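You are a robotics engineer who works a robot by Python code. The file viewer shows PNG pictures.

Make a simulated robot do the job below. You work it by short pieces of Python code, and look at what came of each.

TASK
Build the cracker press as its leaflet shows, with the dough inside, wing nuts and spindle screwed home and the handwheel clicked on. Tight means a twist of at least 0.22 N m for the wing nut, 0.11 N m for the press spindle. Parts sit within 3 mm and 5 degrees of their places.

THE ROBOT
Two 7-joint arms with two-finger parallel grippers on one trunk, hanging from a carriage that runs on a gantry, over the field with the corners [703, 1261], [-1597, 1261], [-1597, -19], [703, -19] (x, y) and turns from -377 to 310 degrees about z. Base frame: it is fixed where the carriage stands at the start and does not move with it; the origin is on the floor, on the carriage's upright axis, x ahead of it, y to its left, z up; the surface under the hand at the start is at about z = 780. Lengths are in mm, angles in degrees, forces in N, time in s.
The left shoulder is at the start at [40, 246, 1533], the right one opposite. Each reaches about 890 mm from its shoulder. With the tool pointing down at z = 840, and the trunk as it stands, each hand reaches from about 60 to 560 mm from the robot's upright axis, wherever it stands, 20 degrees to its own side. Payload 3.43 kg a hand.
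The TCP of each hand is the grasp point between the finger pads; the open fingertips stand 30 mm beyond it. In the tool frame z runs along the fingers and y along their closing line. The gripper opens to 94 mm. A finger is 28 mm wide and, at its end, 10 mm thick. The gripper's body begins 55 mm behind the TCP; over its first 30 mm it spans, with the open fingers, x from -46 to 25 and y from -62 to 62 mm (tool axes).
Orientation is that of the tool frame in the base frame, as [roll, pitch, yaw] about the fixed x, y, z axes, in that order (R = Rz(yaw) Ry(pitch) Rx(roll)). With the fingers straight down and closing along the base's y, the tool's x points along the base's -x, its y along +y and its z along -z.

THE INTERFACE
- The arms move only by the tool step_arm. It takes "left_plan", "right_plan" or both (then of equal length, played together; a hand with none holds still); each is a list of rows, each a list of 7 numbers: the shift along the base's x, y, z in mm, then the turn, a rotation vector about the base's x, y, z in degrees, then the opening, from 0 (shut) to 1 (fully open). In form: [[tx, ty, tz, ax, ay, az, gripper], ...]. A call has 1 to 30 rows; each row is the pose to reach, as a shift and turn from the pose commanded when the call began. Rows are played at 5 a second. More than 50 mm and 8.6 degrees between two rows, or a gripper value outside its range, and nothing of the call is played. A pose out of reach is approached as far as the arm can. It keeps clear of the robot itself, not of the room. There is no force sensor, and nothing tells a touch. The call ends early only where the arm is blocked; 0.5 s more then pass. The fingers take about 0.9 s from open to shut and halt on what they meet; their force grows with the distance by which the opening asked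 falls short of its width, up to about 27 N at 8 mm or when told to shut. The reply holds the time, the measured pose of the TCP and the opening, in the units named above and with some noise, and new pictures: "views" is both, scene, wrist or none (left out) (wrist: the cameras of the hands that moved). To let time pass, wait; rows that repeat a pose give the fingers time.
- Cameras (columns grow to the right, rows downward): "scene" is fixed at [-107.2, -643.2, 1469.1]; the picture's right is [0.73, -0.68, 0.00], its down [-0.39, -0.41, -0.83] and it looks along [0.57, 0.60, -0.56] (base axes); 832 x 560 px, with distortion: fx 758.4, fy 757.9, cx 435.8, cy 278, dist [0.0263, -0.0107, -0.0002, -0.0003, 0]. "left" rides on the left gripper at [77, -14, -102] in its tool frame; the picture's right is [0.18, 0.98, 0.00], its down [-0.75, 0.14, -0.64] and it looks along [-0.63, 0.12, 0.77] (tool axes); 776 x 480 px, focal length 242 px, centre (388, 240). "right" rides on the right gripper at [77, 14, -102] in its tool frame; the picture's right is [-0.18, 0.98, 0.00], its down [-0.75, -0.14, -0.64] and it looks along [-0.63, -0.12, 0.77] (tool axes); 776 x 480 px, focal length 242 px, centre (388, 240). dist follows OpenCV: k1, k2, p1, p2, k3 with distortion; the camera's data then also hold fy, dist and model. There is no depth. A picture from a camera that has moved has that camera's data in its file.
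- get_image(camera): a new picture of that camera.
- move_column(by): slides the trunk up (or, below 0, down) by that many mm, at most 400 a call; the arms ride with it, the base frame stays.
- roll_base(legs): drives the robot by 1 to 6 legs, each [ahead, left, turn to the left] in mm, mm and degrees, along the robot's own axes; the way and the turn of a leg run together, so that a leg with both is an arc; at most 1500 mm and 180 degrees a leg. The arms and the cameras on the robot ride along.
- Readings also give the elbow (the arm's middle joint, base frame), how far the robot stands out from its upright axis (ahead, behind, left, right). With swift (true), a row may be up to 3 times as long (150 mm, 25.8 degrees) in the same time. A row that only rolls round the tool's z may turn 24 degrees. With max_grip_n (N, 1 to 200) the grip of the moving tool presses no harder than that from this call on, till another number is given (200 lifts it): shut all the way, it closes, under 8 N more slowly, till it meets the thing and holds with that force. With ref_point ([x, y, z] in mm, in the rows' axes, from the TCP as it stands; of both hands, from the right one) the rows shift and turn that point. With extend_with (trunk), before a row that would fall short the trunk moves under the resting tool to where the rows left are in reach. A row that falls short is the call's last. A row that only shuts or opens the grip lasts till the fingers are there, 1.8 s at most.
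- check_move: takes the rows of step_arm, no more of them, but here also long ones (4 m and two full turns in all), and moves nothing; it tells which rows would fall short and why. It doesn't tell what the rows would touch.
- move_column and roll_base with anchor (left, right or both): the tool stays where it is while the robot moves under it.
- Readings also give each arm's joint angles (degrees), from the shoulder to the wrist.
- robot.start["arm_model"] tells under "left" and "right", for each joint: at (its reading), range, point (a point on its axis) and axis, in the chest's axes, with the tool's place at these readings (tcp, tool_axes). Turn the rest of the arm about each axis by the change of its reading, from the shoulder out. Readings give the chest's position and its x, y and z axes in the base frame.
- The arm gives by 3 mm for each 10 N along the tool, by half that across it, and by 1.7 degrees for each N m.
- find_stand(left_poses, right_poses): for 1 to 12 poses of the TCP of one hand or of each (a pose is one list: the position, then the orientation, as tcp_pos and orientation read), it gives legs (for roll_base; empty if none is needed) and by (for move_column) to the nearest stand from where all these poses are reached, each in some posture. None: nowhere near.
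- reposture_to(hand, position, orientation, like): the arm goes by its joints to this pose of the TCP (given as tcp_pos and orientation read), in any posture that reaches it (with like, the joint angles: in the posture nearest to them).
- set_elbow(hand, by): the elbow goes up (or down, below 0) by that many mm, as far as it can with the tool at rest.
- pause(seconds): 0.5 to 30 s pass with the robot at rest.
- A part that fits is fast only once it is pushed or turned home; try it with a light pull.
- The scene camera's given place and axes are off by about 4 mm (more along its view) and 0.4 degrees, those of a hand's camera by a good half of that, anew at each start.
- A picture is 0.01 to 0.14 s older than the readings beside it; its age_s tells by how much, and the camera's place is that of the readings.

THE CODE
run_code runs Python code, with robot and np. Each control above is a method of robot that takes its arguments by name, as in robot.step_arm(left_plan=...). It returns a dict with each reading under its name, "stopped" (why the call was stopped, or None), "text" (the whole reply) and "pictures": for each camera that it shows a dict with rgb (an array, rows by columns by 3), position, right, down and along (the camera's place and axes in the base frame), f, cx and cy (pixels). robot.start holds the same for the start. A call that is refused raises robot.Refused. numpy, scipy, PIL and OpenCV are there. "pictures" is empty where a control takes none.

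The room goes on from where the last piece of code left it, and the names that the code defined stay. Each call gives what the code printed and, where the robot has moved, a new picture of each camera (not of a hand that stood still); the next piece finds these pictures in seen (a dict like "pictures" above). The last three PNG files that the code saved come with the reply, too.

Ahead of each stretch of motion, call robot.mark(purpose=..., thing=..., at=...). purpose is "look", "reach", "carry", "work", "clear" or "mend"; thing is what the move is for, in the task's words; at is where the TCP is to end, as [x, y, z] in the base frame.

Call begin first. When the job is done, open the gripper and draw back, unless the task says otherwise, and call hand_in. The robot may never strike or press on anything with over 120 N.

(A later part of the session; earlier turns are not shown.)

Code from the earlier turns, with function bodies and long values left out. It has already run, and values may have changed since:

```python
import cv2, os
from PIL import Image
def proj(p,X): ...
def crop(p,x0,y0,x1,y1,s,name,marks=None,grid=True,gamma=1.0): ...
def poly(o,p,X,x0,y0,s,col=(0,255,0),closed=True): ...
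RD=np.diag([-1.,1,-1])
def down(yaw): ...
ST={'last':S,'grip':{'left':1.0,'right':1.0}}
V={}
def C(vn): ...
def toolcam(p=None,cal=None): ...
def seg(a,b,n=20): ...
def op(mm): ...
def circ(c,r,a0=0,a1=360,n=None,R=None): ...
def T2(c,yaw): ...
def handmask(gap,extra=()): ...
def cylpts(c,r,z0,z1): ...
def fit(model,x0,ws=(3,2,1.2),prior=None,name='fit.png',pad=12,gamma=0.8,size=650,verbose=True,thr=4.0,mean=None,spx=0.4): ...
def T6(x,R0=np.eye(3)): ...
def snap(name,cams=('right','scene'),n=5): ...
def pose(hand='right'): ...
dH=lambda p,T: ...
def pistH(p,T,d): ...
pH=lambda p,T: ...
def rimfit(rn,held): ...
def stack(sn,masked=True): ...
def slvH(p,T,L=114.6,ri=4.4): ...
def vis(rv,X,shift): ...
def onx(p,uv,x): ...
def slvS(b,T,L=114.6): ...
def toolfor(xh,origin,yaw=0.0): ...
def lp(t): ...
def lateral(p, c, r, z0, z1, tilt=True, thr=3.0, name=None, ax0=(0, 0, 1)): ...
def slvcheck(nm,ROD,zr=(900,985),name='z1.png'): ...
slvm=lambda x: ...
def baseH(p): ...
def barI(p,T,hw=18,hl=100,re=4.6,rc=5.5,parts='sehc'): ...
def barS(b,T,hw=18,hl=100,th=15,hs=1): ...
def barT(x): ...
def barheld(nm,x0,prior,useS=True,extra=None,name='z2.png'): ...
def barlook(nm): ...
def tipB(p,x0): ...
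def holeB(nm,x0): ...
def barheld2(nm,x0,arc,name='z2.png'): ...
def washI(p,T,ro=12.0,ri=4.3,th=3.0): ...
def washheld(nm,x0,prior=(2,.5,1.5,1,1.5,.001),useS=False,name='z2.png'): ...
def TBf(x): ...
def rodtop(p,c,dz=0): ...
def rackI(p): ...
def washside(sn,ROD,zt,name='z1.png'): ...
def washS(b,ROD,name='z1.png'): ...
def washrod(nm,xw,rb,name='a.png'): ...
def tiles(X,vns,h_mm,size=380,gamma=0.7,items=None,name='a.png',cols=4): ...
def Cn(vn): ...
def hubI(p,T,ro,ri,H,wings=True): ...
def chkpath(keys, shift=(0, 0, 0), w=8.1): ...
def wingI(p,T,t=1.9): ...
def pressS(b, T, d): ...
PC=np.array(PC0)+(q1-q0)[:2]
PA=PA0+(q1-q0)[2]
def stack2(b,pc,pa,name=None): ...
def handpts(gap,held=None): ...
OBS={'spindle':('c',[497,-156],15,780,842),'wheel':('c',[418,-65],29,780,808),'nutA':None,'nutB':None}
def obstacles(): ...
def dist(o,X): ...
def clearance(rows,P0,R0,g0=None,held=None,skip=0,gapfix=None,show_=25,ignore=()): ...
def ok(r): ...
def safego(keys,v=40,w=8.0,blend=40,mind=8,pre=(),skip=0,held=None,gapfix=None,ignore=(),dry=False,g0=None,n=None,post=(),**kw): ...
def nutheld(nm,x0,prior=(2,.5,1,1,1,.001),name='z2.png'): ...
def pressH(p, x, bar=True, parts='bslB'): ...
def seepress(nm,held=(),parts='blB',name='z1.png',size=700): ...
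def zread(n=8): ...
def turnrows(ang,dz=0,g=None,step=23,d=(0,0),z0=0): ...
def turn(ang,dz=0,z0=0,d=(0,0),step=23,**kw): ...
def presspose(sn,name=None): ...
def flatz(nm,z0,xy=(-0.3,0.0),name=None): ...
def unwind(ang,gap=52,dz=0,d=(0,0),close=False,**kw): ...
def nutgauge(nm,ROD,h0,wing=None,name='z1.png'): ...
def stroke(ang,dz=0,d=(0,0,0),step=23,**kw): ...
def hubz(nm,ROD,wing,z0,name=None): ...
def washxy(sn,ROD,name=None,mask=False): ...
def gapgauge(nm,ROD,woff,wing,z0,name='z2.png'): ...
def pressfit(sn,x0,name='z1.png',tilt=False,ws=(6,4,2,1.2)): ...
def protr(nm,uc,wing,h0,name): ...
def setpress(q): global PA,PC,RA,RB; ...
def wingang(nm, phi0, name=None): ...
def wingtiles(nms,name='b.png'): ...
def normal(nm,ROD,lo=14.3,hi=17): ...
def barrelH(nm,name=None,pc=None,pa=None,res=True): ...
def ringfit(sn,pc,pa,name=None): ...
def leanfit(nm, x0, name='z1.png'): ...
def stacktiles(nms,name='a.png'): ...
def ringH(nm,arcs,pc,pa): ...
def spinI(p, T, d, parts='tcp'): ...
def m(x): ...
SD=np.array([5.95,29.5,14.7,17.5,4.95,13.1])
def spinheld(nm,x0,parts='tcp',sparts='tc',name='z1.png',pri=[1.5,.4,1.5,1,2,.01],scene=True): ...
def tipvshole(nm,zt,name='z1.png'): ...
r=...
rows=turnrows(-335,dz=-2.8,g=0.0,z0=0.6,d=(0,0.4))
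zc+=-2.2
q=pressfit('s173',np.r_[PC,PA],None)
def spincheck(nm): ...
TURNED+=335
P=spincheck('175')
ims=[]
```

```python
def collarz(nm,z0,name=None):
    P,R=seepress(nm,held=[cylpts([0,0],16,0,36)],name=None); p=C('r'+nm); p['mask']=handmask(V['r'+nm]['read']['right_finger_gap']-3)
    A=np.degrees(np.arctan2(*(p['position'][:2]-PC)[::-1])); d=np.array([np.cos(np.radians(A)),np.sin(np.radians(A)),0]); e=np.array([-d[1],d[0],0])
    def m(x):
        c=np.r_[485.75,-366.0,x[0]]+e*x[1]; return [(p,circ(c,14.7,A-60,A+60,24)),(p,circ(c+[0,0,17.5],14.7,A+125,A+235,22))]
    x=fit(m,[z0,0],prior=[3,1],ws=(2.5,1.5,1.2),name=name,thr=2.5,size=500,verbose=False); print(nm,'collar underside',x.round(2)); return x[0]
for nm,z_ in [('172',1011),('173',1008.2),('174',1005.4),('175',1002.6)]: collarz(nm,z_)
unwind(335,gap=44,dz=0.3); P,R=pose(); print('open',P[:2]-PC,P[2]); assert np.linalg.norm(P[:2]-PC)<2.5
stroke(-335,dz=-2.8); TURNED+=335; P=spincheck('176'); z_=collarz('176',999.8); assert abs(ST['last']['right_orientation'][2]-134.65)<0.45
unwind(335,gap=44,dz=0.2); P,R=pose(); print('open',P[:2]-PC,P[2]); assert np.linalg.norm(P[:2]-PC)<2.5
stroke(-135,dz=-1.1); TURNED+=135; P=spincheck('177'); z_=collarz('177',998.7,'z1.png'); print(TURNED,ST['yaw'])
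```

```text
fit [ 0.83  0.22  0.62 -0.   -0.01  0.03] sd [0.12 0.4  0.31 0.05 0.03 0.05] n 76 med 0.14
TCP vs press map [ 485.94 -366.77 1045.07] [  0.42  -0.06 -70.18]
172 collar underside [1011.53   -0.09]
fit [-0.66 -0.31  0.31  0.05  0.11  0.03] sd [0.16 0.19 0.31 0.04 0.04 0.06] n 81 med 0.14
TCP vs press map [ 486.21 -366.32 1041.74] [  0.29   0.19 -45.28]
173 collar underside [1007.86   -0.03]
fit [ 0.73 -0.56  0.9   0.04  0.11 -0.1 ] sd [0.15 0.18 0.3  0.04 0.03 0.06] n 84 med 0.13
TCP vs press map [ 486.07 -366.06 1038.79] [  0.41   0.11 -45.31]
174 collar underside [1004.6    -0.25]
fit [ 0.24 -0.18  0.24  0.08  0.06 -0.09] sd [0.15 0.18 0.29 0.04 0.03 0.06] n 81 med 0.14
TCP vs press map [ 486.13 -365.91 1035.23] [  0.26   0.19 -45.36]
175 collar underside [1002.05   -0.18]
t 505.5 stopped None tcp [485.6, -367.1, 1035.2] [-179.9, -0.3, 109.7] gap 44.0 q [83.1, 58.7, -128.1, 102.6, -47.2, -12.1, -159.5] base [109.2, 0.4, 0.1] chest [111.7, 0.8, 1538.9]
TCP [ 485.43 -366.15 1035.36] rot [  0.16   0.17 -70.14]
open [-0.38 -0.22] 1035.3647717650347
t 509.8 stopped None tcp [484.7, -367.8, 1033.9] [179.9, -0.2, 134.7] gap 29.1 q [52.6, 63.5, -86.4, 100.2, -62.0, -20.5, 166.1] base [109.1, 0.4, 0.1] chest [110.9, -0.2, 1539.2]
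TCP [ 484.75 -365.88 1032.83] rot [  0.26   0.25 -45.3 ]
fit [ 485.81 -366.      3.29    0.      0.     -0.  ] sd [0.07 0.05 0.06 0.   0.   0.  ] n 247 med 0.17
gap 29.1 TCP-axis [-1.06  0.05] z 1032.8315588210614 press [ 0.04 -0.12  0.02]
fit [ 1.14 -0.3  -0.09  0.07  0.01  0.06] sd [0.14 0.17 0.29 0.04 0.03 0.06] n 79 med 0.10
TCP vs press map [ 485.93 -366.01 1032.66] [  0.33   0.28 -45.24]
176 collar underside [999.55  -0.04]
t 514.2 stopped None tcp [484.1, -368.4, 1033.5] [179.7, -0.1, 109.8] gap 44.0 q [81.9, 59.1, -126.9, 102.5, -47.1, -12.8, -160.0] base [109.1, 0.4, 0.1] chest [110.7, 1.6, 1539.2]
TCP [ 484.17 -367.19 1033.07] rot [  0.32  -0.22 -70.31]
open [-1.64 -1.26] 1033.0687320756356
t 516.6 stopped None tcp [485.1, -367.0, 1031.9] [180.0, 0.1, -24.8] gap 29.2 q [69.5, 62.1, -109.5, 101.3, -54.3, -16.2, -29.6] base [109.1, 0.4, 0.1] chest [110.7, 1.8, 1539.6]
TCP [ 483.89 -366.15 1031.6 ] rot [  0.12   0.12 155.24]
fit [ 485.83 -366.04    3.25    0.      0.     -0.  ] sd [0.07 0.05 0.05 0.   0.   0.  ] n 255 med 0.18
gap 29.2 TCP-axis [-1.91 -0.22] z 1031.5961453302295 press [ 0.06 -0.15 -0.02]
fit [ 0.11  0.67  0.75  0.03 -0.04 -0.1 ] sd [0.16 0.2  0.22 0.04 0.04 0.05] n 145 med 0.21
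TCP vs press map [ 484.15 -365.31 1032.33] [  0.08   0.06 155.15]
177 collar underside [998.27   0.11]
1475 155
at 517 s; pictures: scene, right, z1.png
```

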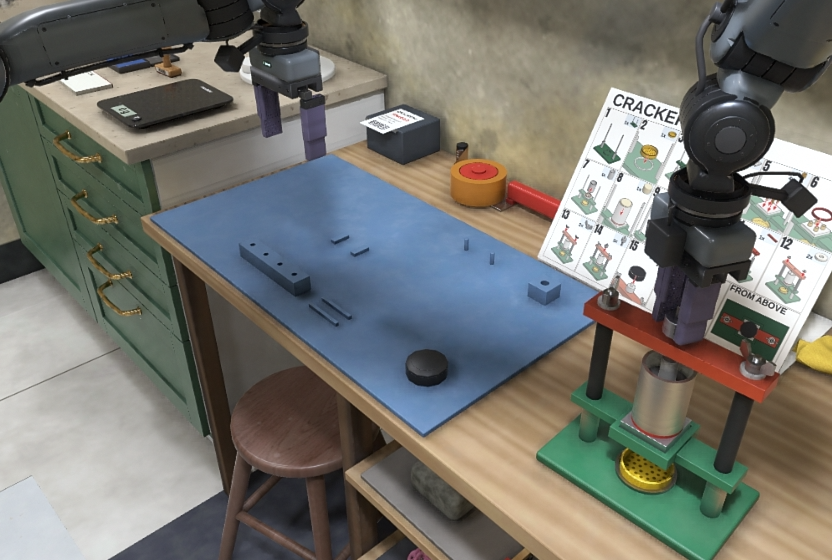

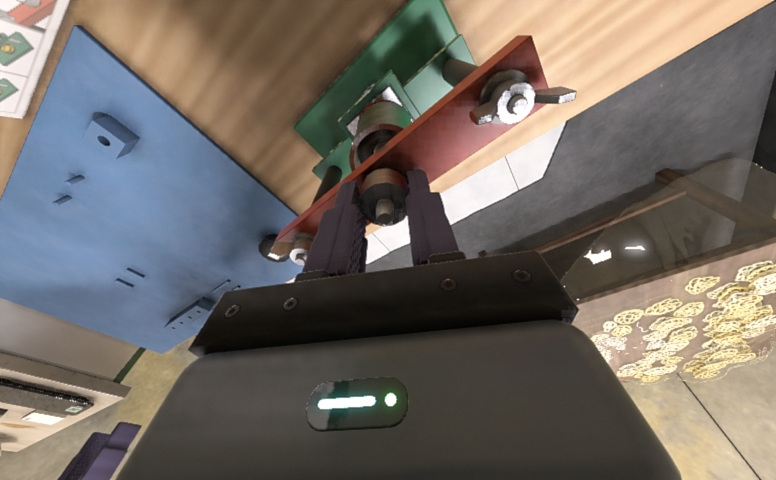

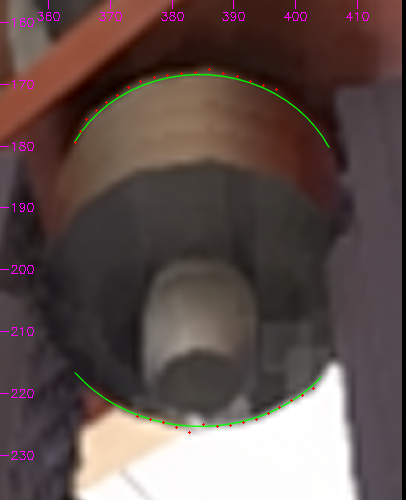

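```python
turn(-34,dz=-0.1,d=(0.8,0.0),step=12)
P=spincheck('178'); z_=collarz('178',998.2)
ims=[]
for nm in ['176','177','178']:
    o=crop(V['r'+nm],355,162,415,232,10,None,gamma=.6); cv2.putText(o,nm,(40,690),0,.7,(255,255,0),1); ims.append(o)
Image.fromarray(np.hstack(ims)).save('b.png'); print(ST['yaw'])
```

```text
t 517.8 stopped None tcp [485.4, -366.7, 1033.2] [-180.0, -0.1, -58.7] gap 29.2 q [65.5, 62.6, -103.9, 100.9, -56.3, -17.4, 3.2] base [109.1, 0.4, 0.1] chest [110.8, 1.6, 1539.5]
TCP [ 484.97 -366.39 1032.18] rot [ -0.24   0.21 121.45]
fit [ 485.82 -366.04    3.24    0.      0.     -0.  ] sd [0.07 0.05 0.06 0.   0.   0.  ] n 254 med 0.18
gap 29.2 TCP-axis [-0.84 -0.46] z 1032.183453791085 press [ 0.05 -0.16 -0.03]
fit [ 0.13  0.61 -0.14  0.02 -0.01 -0.06] sd [0.15 0.41 0.3  0.05 0.03 0.06] n 62 med 0.19
TCP vs press map [ 485.18 -365.72 1032.06] [ -0.24   0.19 121.4 ]
178 collar underside [998.17  -0.03]
121
at 518 s; pictures: scene, right, b.png
```

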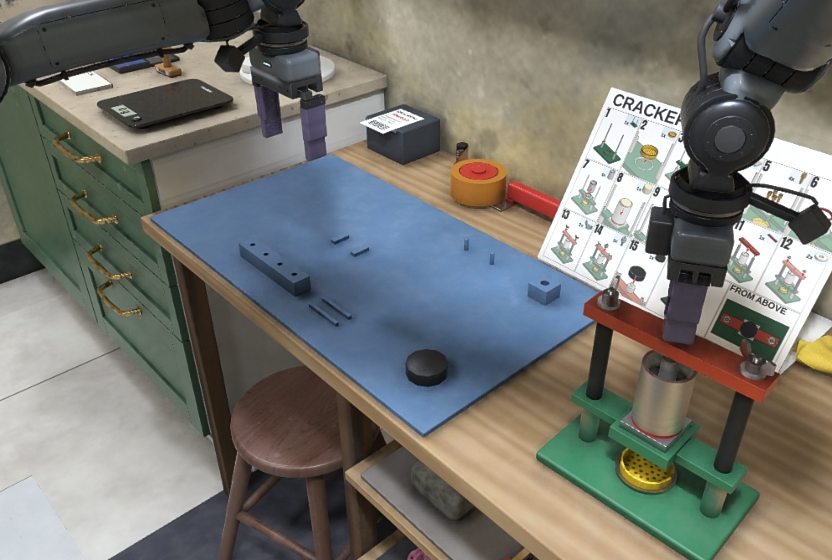

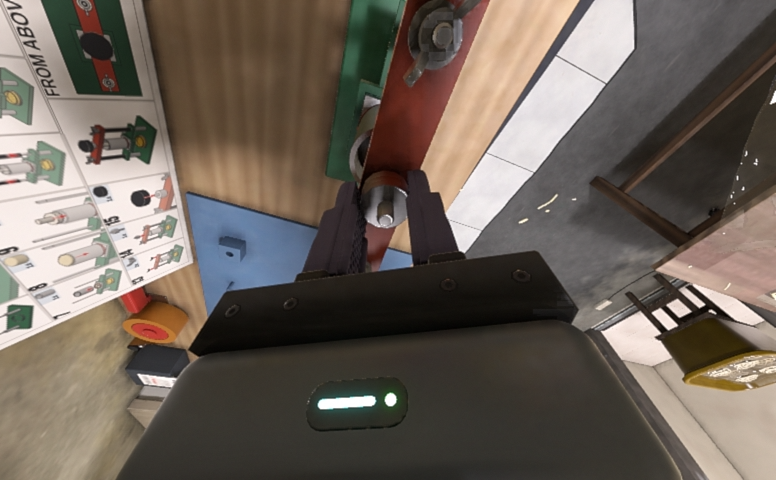

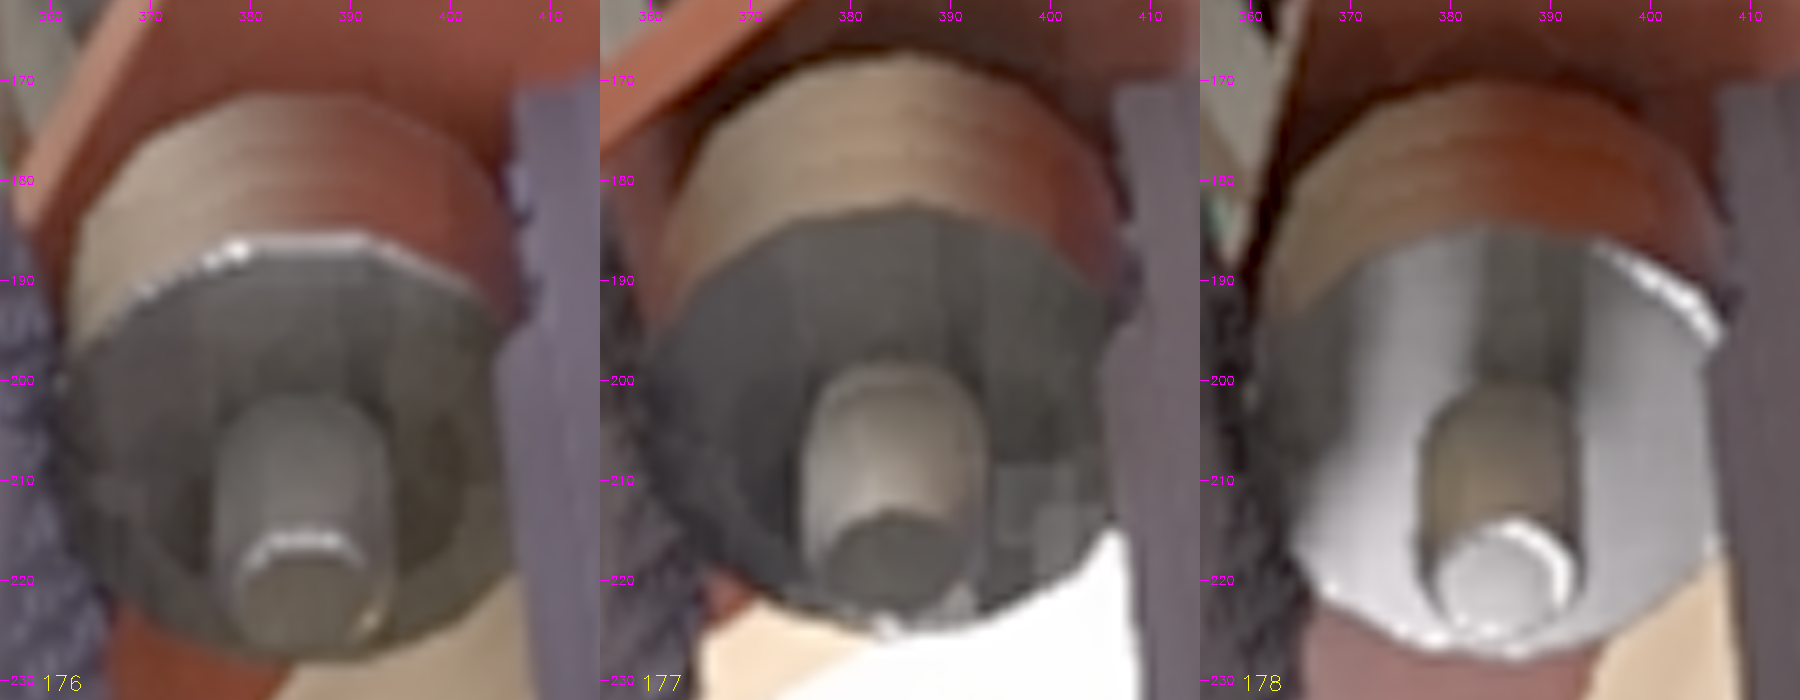

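```python
def facet(nm,z):
    p=C('r'+nm); A=np.degrees(np.arctan2(*(p['position'][:2]-PC)[::-1])); p['mask']=handmask(V['r'+nm]['read']['right_finger_gap']-3); out=[]
    for zz,a0,a1 in [(z,-55,55),(z+17.5,-55,55),(z+17.5,130,230)]:
        an=np.linspace(A+a0,A+a1,56); X=np.c_[485.75+14.7*np.cos(np.radians(an)),-366+14.7*np.sin(np.radians(an)),np.full(56,zz)]
        rs=np.linspace(-1.5,1.5,31); rr=[]
        img=cv2.GaussianBlur(p['rgb'].astype(np.float32),(0,0),0.5)
        for a in an:
            d=np.array([np.cos(np.radians(a)),np.sin(np.radians(a)),0]); Y=np.array([485.75,-366,zz])+np.outer(14.7+rs,d); uv=proj(p,Y).astype(np.float32)
            g=cv2.remap(img,uv[:,0:1].copy(),uv[:,1:2].copy(),cv2.INTER_CUBIC)[:,0]; w=(np.diff(g,axis=0)**2).sum(1)**2; rr.append((w*(rs[1:]+rs[:-1])/2).sum()/w.sum())
        rr=np.array(rr); t=np.radians(an); B=np.c_[np.ones(56),np.cos(t),np.sin(t),np.cos(12*t),np.sin(12*t)]; c=np.linalg.lstsq(B,rr,rcond=None)[0]
        out.append((round(np.degrees(np.arctan2(c[4],c[3]))/12%30,1),round(np.hypot(c[3],c[4]),2)))
    print(nm,'corner phase (deg mod 30), amplitude',out)
for nm,z in [('174',1004.6),('175',1002.05),('176',999.55),('177',998.27),('178',998.17)]: facet(nm,z)
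ims=[]
for nm in ['167','175','178']:
    o=crop(V['s'+nm],650,340,700,385,12,None,gamma=.6); cv2.putText(o,nm,(40,530),0,.7,(255,255,0),1)
    b=Cn('s'+nm); poly(o,b,circ([*PC,963.4],9,150,270),650,340,12,(0,255,0),False); poly(o,b,circ([*PC,966.3],6,150,270),650,340,12,(255,0,0),False); ims.append(o)
Image.fromarray(np.hstack(ims)).save('b.png')
```

```text
174 corner phase (deg mod 30), amplitude [(np.float64(15.3), np.float64(0.05)), (np.float64(26.9), np.float64(0.13)), (np.float64(18.3), np.float64(0.13))]
175 corner phase (deg mod 30), amplitude [(np.float64(11.0), np.float64(0.06)), (np.float64(26.7), np.float64(0.1)), (np.float64(17.4), np.float64(0.12))]
176 corner phase (deg mod 30), amplitude [(np.float64(13.0), np.float64(0.1)), (np.float64(26.3), np.float64(0.15)), (np.float64(10.0), np.float64(0.09))]
177 corner phase (deg mod 30), amplitude [(np.float64(22.6), np.float64(0.05)), (np.float64(22.3), np.float64(0.18)), (np.float64(10.4), np.float64(0.14))]
178 corner phase (deg mod 30), amplitude [(np.float64(24.5), np.float64(0.07)), (np.float64(17.0), np.float64(0.09)), (np.float64(26.6), np.float64(0.14))]
at 518 s; pictures: b.png
```

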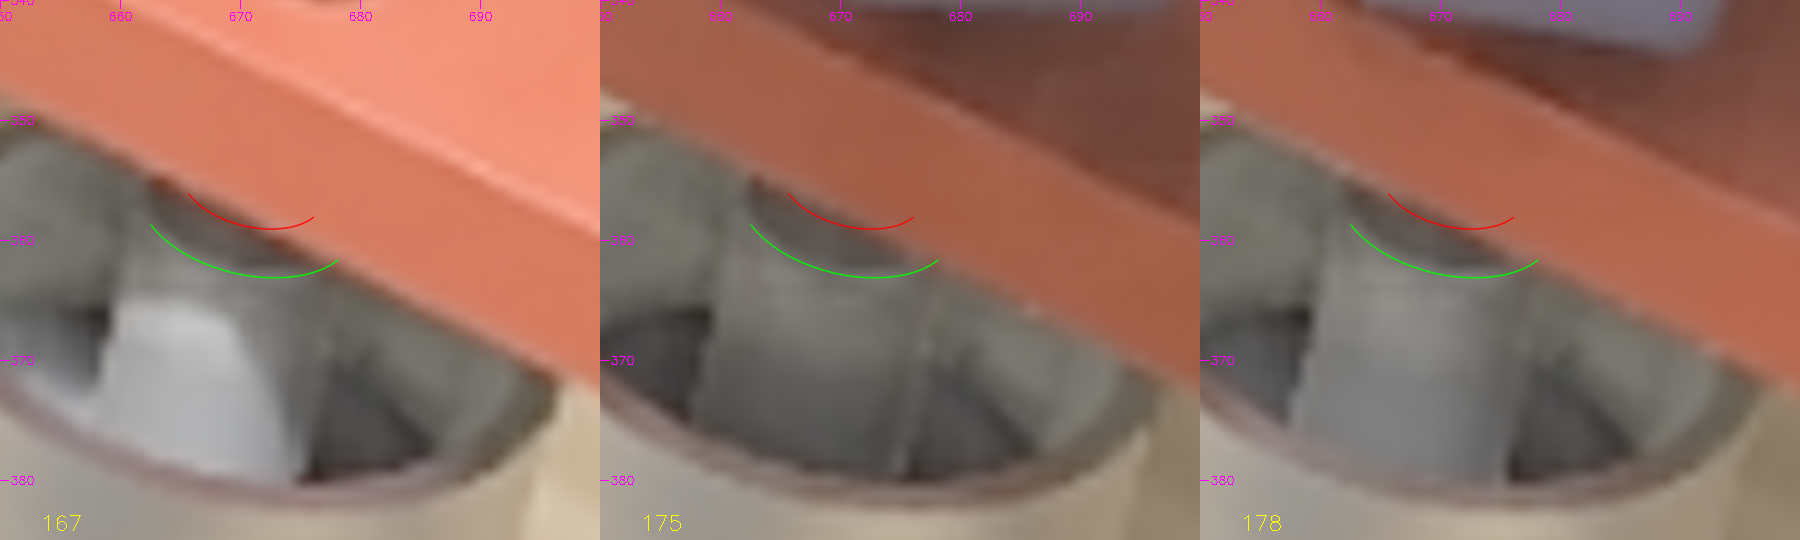

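```python
turn(-15,dz=0,d=(0.3,0.0),step=8)
P=spincheck('179'); z_=collarz('179',998.2)
ims=[]
for nm in ['177','178','179']:
    o=crop(V['r'+nm],355,162,415,232,10,None,gamma=.6); cv2.putText(o,nm,(40,690),0,.7,(255,255,0),1); ims.append(o)
Image.fromarray(np.hstack(ims)).save('b.png'); print(ST['yaw']); facet('178',998.2); facet('179',998.2)
```

```text
t 518.5 stopped None tcp [486.0, -367.8, 1033.6] [179.7, -0.2, -73.8] gap 29.1 q [65.7, 62.6, -103.9, 100.9, -56.8, -17.3, 18.3] base [109.1, 0.3, 0.1] chest [110.8, 1.4, 1538.3]
TCP [ 485.47 -366.92 1032.66] rot [ -0.02   0.46 106.38]
fit [ 485.83 -366.04    3.24    0.      0.     -0.  ] sd [0.07 0.05 0.06 0.   0.   0.  ] n 254 med 0.18
gap 29.1 TCP-axis [-0.33 -0.98] z 1032.6593296919925 press [ 0.06 -0.15 -0.03]
fit [ 0.71  0.04  0.52  0.01  0.04 -0.01] sd [0.12 0.9  0.28 0.06 0.03 0.06] n 78 med 0.15
TCP vs press map [ 486.13 -366.86 1033.19] [  0.02   0.48 106.37]
179 collar underside [998.23   0.45]
106
178 corner phase (deg mod 30), amplitude [(np.float64(24.5), np.float64(0.07)), (np.float64(16.7), np.float64(0.08)), (np.float64(26.5), np.float64(0.14))]
179 corner phase (deg mod 30), amplitude [(np.float64(1.4), np.float64(0.04)), (np.float64(1.7), np.float64(0.07)), (np.float64(27.3), np.float64(0.1))]
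at 519 s; pictures: scene, right, b.png
```

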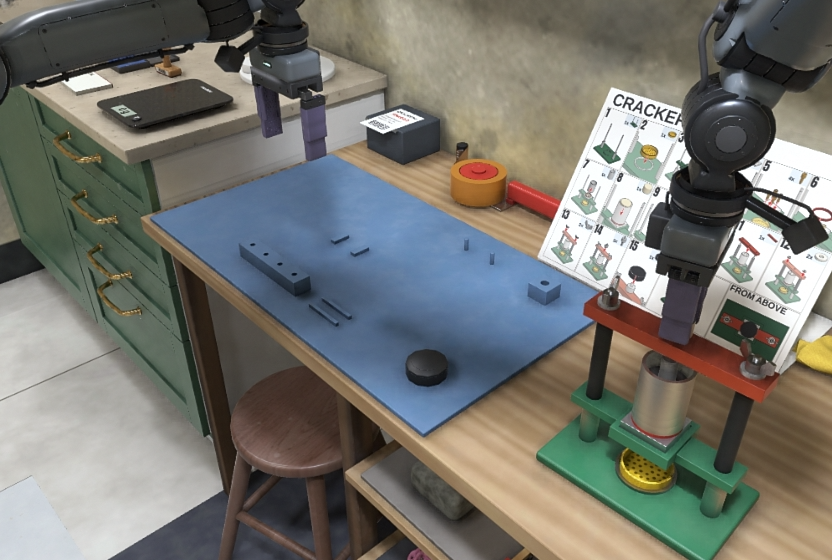

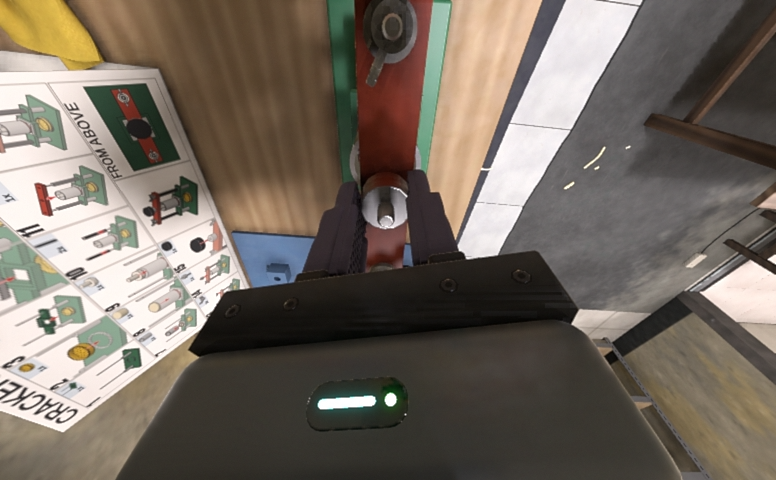

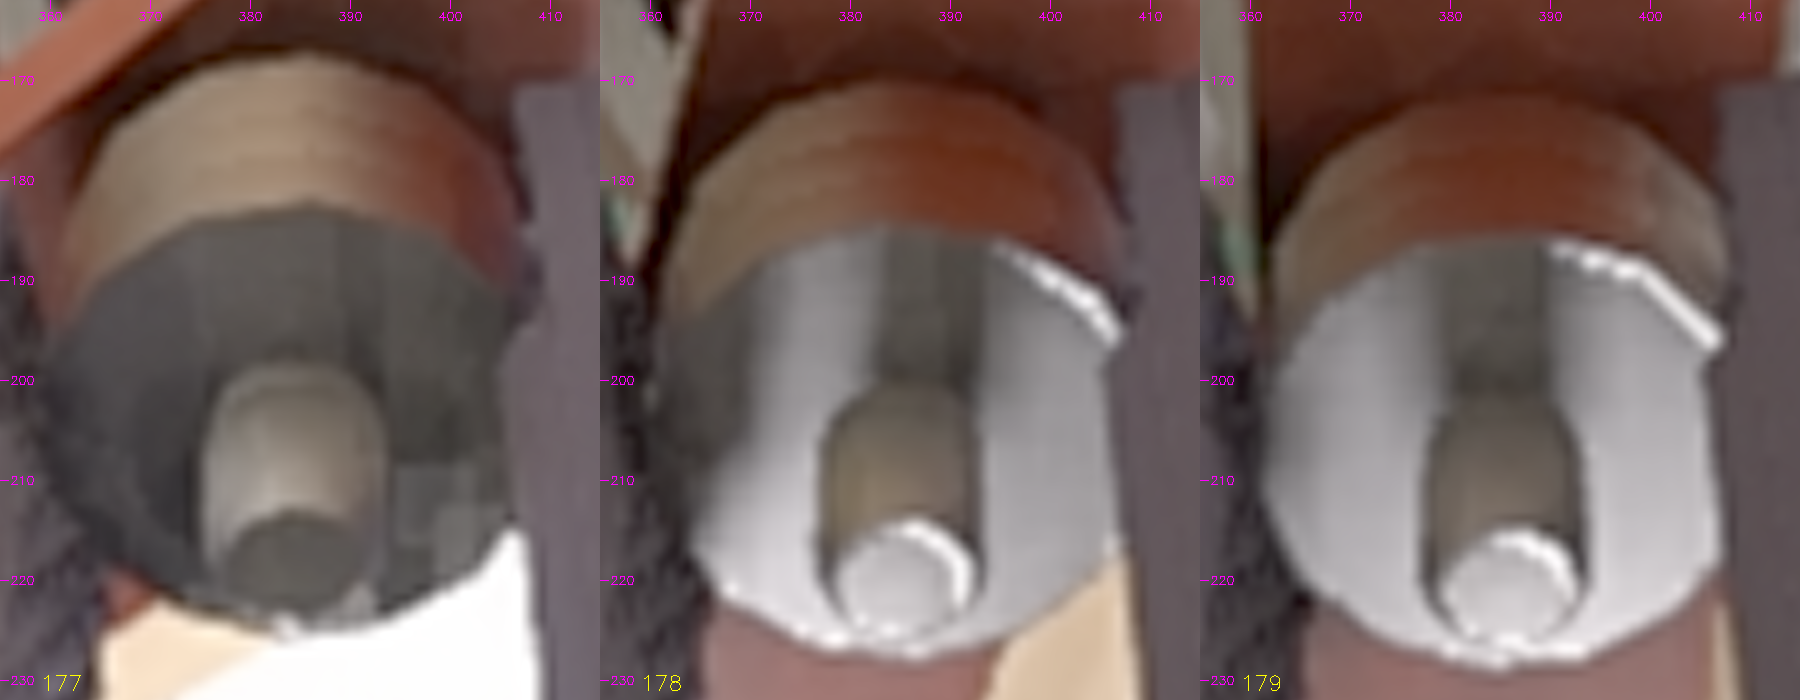

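```python
X=np.array([418,-65,800.]); L=[]
for k in V:
    if k[0] in 'r':
        try:
            p=C(k); uv=proj(p,X)[0]; dep=np.linalg.norm(X-p['position']); hm=handmask(V[k]['read']['right_finger_gap'])
            U=proj(p,circ(X,30,n=12))
            if 40<dep<300 and U[:,0].min()>3 and U[:,0].max()<772 and U[:,1].min()>3 and U[:,1].max()<330 and hm[U[:,1].astype(int),U[:,0].astype(int)].sum()<=3 and (X-p['position'])@p['along']>0: L.append((k,round(dep),p['position'].round().tolist()))
        except Exception as e: pass
print(L)
vs=['s179']+[l[0] for l in sorted(L,key=lambda l:l[1])[:11]]
tiles(X,vs,45,size=440,name='a.png',gamma=.55)
```

```text
[('r6', 282, [307.0, -188.0, 1029.0]), ('r10', 255, [358.0, -128.0, 1040.0]), ('r18', 247, [367.0, -97.0, 1040.0]), ('r22', 298, [306.0, -201.0, 1041.0]), ('r25', 251, [355.0, -134.0, 1033.0]), ('r33', 279, [278.0, 109.0, 967.0]), ('r47', 290, [308.0, -188.0, 1038.0]), ('r59', 266, [374.0, -128.0, 1054.0]), ('r66', 255, [374.0, -126.0, 1044.0]), ('r72', 300, [369.0, -127.0, 1089.0]), ('r109', 240, [432.0, -185.0, 1008.0]), ('r117', 254, [613.0, -57.0, 962.0]), ('r118', 234, [615.0, -57.0, 926.0])]
at 519 s; pictures: a.png
```

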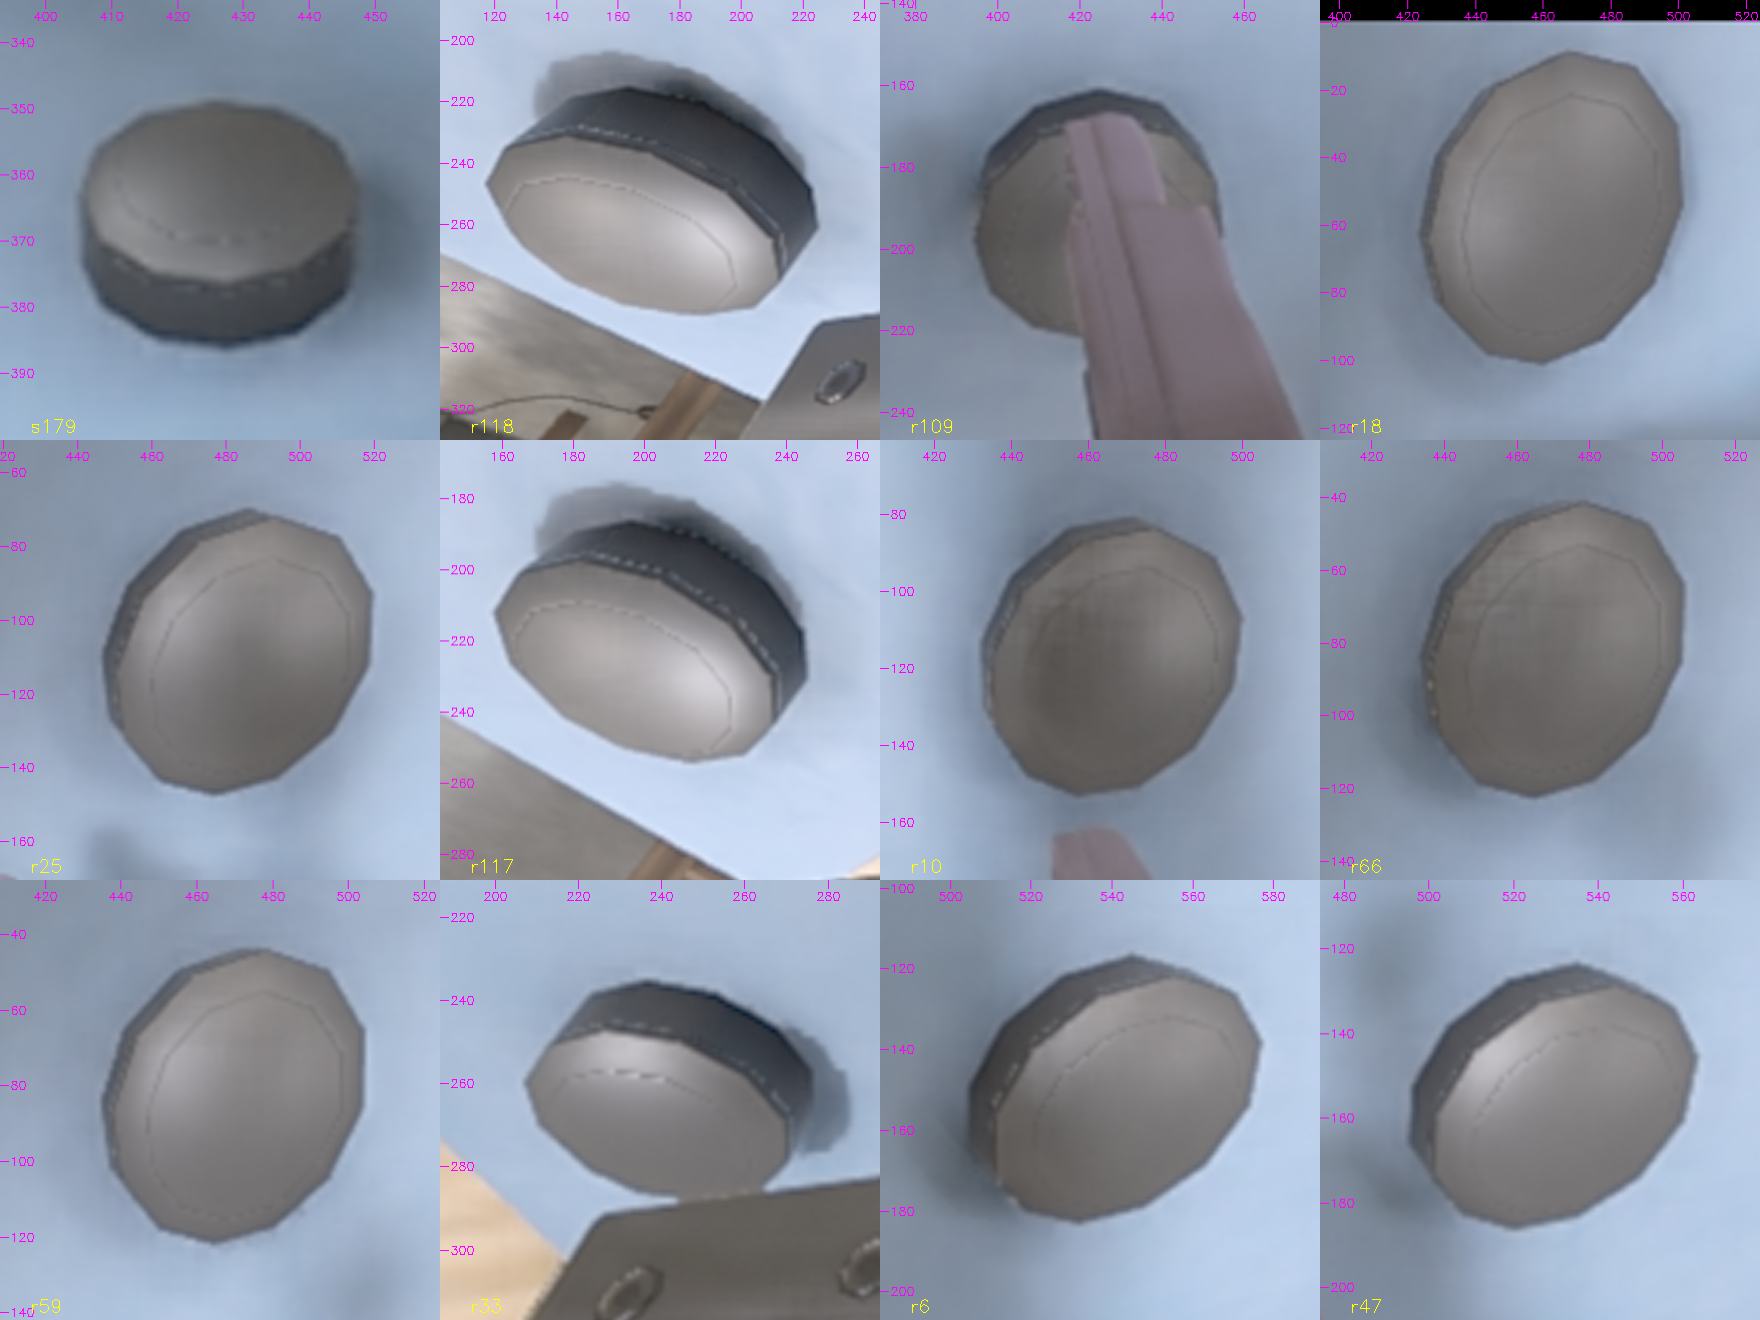

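```python
def wheelI(p,T,R,H,ph,parts='btf'):
    # local z=0 underside, corners at ph+30k
    o=T([0,0,0]); loc=np.array([(p['position']-o)@(T(e)-o) for e in np.eye(3)]); out=[]
    for k in range(12):
        a0,a1=np.radians(ph+30*k),np.radians(ph+30*k+30); am=(a0+a1)/2; n=np.array([np.cos(am),np.sin(am)])
        A=R*np.array([np.cos(a0),np.sin(a0)]); B=R*np.array([np.cos(a1),np.sin(a1)]); A,B=A+(B-A)*.2,B+(A-B)*.2
        f=(loc[:2]-(A+B)/2)@n/np.linalg.norm(loc)
        out.append((k,f,A,B))
    return out
def wheelsel(p,T,R,H,ph): return [(k,f) for k,f,A,B in wheelI(p,T,R,H,ph)]
def wheelE(p,T,R,H,ph,sel,far=0.45,near=True):
    E=wheelI(p,T,R,H,ph); out=[]
    for (k,f) in sel:
        A,B=E[k][2:]
        if f>0.12:
            out.append((p,T(seg([*A,0],[*B,0],5))))
            if near: out.append((p,T(seg([*A,H],[*B,H],5))))
        elif -far<f<-0.08: out.append((p,T(seg([*A,H],[*B,H],5))))
    return out
def gam(p,g=.55):
    q=dict(p); q['rgb']=(255*(np.clip(p['rgb'],0,255)/255)**g).astype(np.float32); return q
cams=[gam(Cn(k)) for k in ['s179','r118','r117','r18','r25','r10','r66','r6','r33']]
best=None
for ph in (0,10,20):
    x0=[418,-65,789.3,28,14.5,ph]; sels=[wheelsel(p,T2(x0[:3],0),*x0[3:]) for p in cams]
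    m=lambda x:sum([wheelE(p,T2(x[:3],0),*x[3:],s_) for p,s_ in zip(cams,sels)],[])
    x=fit(m,x0,prior=[3,3,2,2,3,15],ws=(4,3,2,1.5),name=None,thr=3)
    if best is None: best=x
xw_=x; sels=[wheelsel(p,T2(xw_[:3],0),*xw_[3:]) for p in cams]
xw_=fit(m,xw_,prior=[3,3,2,2,3,15],ws=(2,1.5,1.2),name=None,thr=3)
tiles(X,['s179','r118','r117','r18','r25','r10','r6','r33'],42,size=440,name='a.png',gamma=.55,items=lambda p:[i[1] for i in wheelE(p,T2(xw_[:3],0),*xw_[3:],wheelsel(p,T2(xw_[:3],0),*xw_[3:]))])
```

```text
fit [419.3  -63.37 788.54  28.66  18.09  -9.88] sd [0.04 0.05 0.1  0.03 0.11 0.53] n 487 med 0.38
fit [419.37 -63.33 788.44  28.58  18.04  19.97] sd [0.04 0.04 0.1  0.04 0.11 0.54] n 484 med 0.40
fit [419.35 -63.39 788.47  28.59  18.06  19.99] sd [0.04 0.04 0.1  0.03 0.11 0.52] n 477 med 0.37
fit [419.31 -63.3  788.54  28.68  18.01  19.92] sd [0.04 0.05 0.1  0.03 0.11 0.52] n 490 med 0.39
at 519 s; pictures: a.png
```

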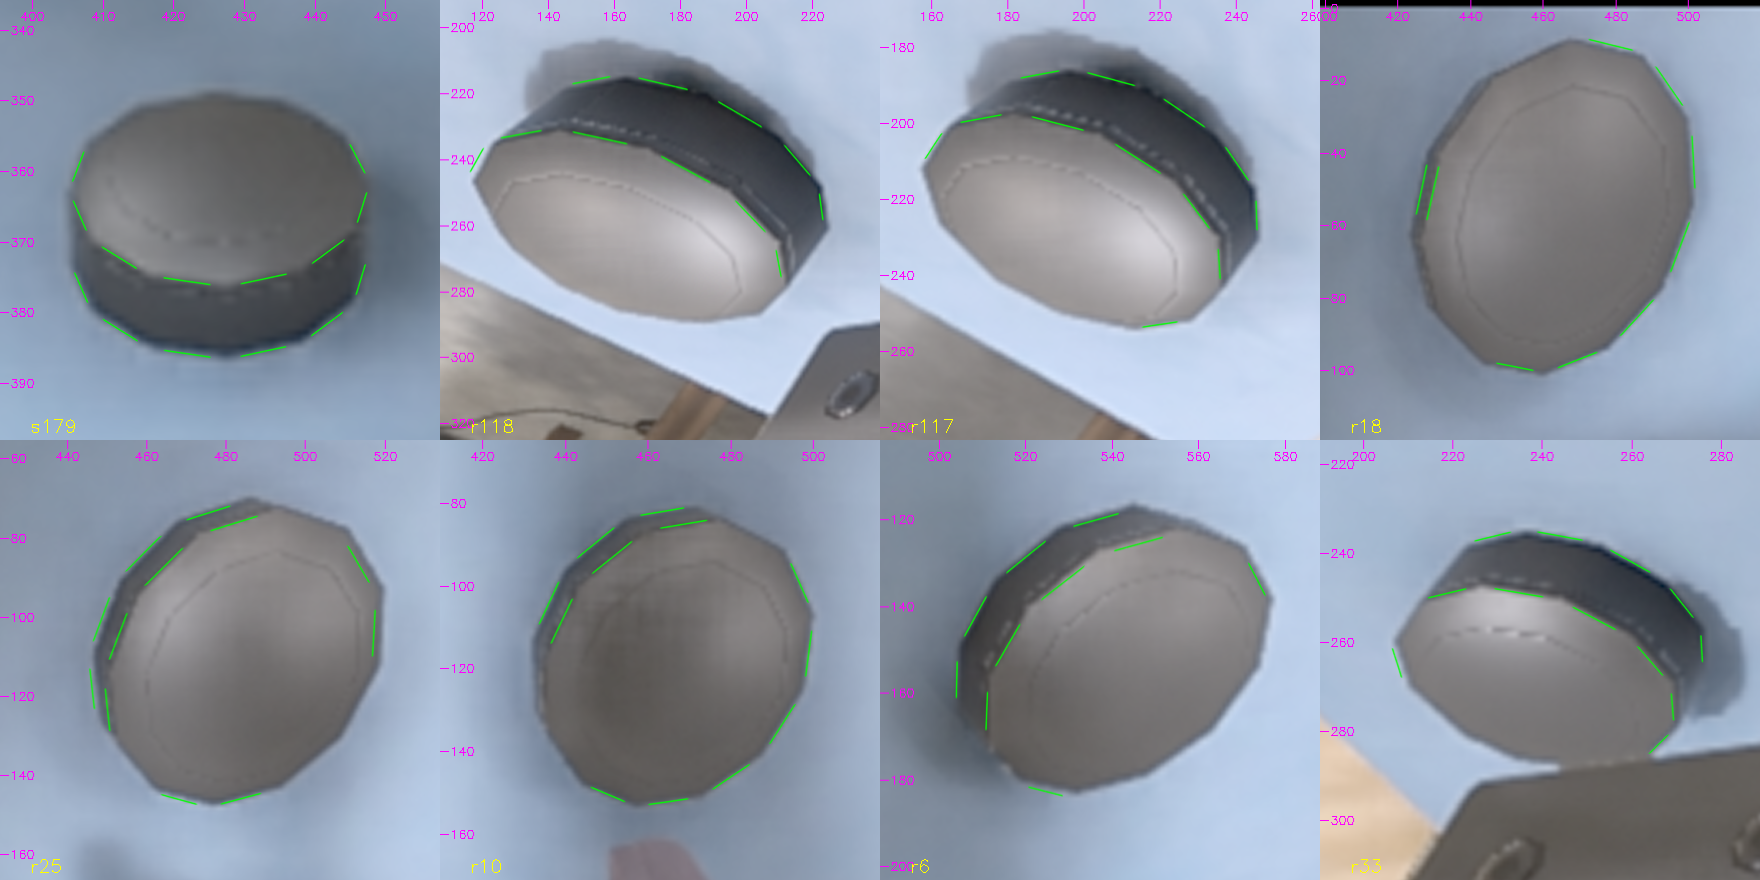

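```python
WC=xw_[:2].copy(); AX=np.array([485.75,-366.0])
OBS['spindle']=('c',AX,15,992,1016); OBS['peg']=('c',AX,5,1016,1029); OBS['wheel']=('c',WC,29,780,810)
robot.mark(purpose='reach',thing='handwheel',at=[float(WC[0]),float(WC[1]),822.0])
P,R=pose()
keys=[(np.r_[P[:2],1066],down(104),op(72)),(np.r_[WC+[14,-62],1060],down(98),op(76)),(np.r_[WC,930],down(95),op(78)),(np.r_[WC,856],down(95),op(78))]
pre=[[0,0,0,0,0,0.8,op(60)]]
safego(keys,v=44,blend=[14,60,30],pre=pre,g0=op(60),skip=1,mind=7); ST['yaw']=95
snap('180'); P,R=pose()
p=gam(C('r180')); p['mask']=handmask(V['r180']['read']['right_finger_gap']); sel=wheelsel(p,T2(xw_[:3],0),*xw_[3:])
x=fit(lambda x:wheelE(p,T2([x[0],x[1],xw_[2]+x[2]],0),xw_[3],xw_[4],x[3],sel),[*WC,0,20],prior=[2,2,.4,3],ws=(4,3,2,1.2),name='z1.png',thr=3,size=600); print(x[:2]-WC,'TCP-wheel',P[:2]-x[:2])
q=pressfit('s180',np.r_[PC,PA],None); print(q[:3]-np.r_[PC,PA])
```

```text
clearance {'spindle': (16.0, 2), 'wheel': (18.0, 14), 'nutA': (13.9, 5), 'bar': (18.4, 2)}
14 rows; every row is in reach
t 522.0 stopped None tcp [421.5, -63.9, 854.7] [180.0, 0.0, -85.5] gap 77.5 q [46.3, 12.9, -110.4, 70.3, -46.0, -29.9, 48.6] base [109.2, 0.4, 0.1] chest [111.0, 0.8, 1538.9]
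TCP [420.86 -62.58 854.67] rot [ 0.2  -0.06 94.55]
fit [419.59 -63.74  -0.09  20.33] sd [0.09 0.12 0.27 0.95] n 45 med 0.21
[ 0.28 -0.44] TCP-wheel [1.27 1.16]
fit [ 485.84 -366.17    3.31    0.      0.      0.  ] sd [0.07 0.05 0.05 0.   0.   0.  ] n 255 med 0.16
[ 0.07 -0.28  0.04]
at 522 s; pictures: scene, right, z1.png
```

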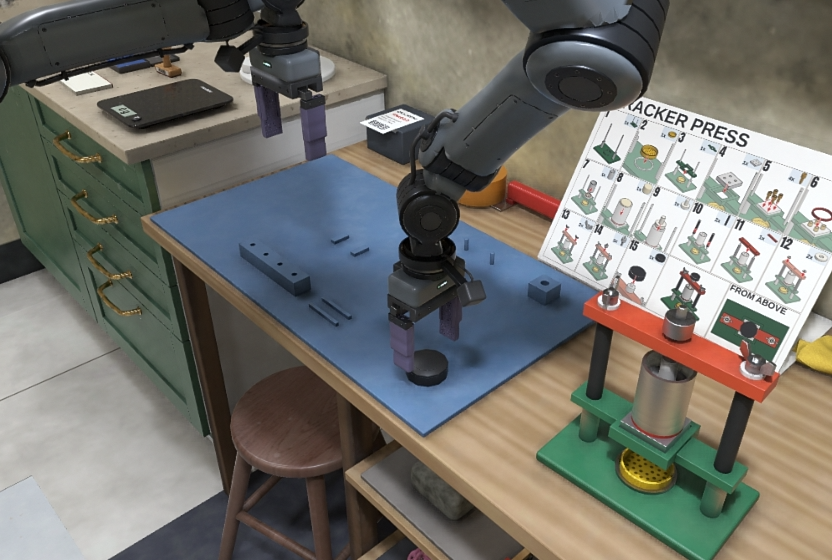

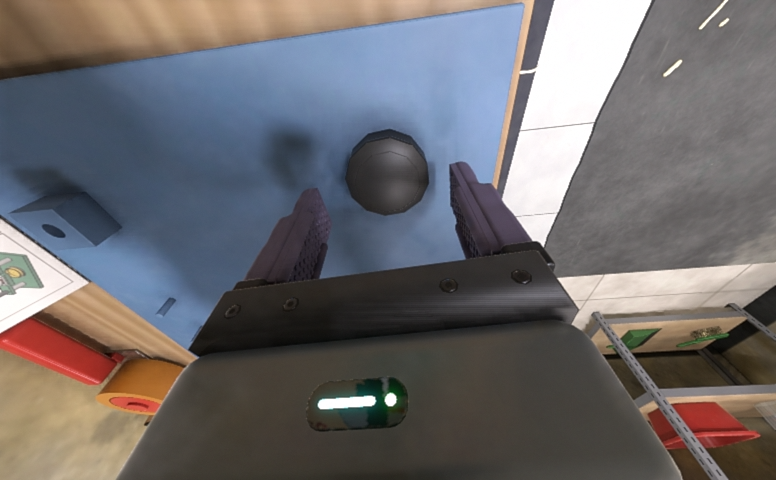

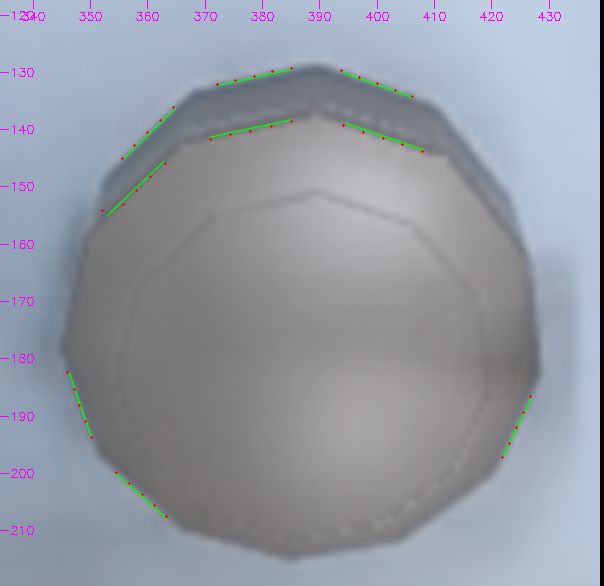

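```python
b=Cn('s180'); xs2=fit(lambda x:spinI(b,T2(x[:3],0),SD,'cp'),[*AX,998.2],prior=[.4,.4,2],ws=(2.5,1.5,1.2),name='z2.png',thr=3,size=500)
tg=np.r_[x[0],x[1],822.3]
safego([(tg,down(95.3),op(66))],v=14,ignore=('wheel',),post=(None,0.0),mind=5)
snap('181'); P,R=pose(); print(P-tg)
def wheelheld(nm,x0,name='z1.png',scene=False,pri=[1.5,.5,1,1,1.5,2]):
    rn,sn='r'+nm,'s'+nm; gap=V[rn]['read']['right_finger_gap']; t=dict(toolcam()); t['rgb']=V[rn]['rgb']; t=gam(t); t['mask']=handmask(gap-2)
    sel=wheelsel(t,T6(x0,RD),xw_[3],xw_[4],15)
    m=lambda x:wheelE(t,T6(x,RD),xw_[3],xw_[4],15,sel,far=0.9)
    return fit(m,x0,prior=pri,ws=(3,2,1.2),name=name,size=600,thr=3)
xh=wheelheld('181',[0,0,P[2]-xw_[2],0,0,0])
```

```text
fit [ 485.77 -366.1   998.15] sd [0.36 0.18 0.3 ] n 61 med 0.14
clearance {}
6 rows; every row is in reach
t 524.4 stopped None tcp [419.1, -64.3, 822.2] [-179.7, -0.2, -84.9] gap 56.8 q [43.3, 9.7, -111.9, 61.8, -41.5, -27.6, 44.0] base [109.2, 0.4, 0.1] chest [111.0, 0.8, 1538.9]
TCP [418.72 -63.14 821.28] rot [-0.37  0.1  95.19]
[-0.87  0.6  -1.02]
fit [ 0.04  0.13 32.93 -0.15  0.76 -0.35] sd [0.14 0.09 0.22 0.35 0.23 0.62] n 58 med 0.07
at 524 s; pictures: scene, right, z2.png, z1.png
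```

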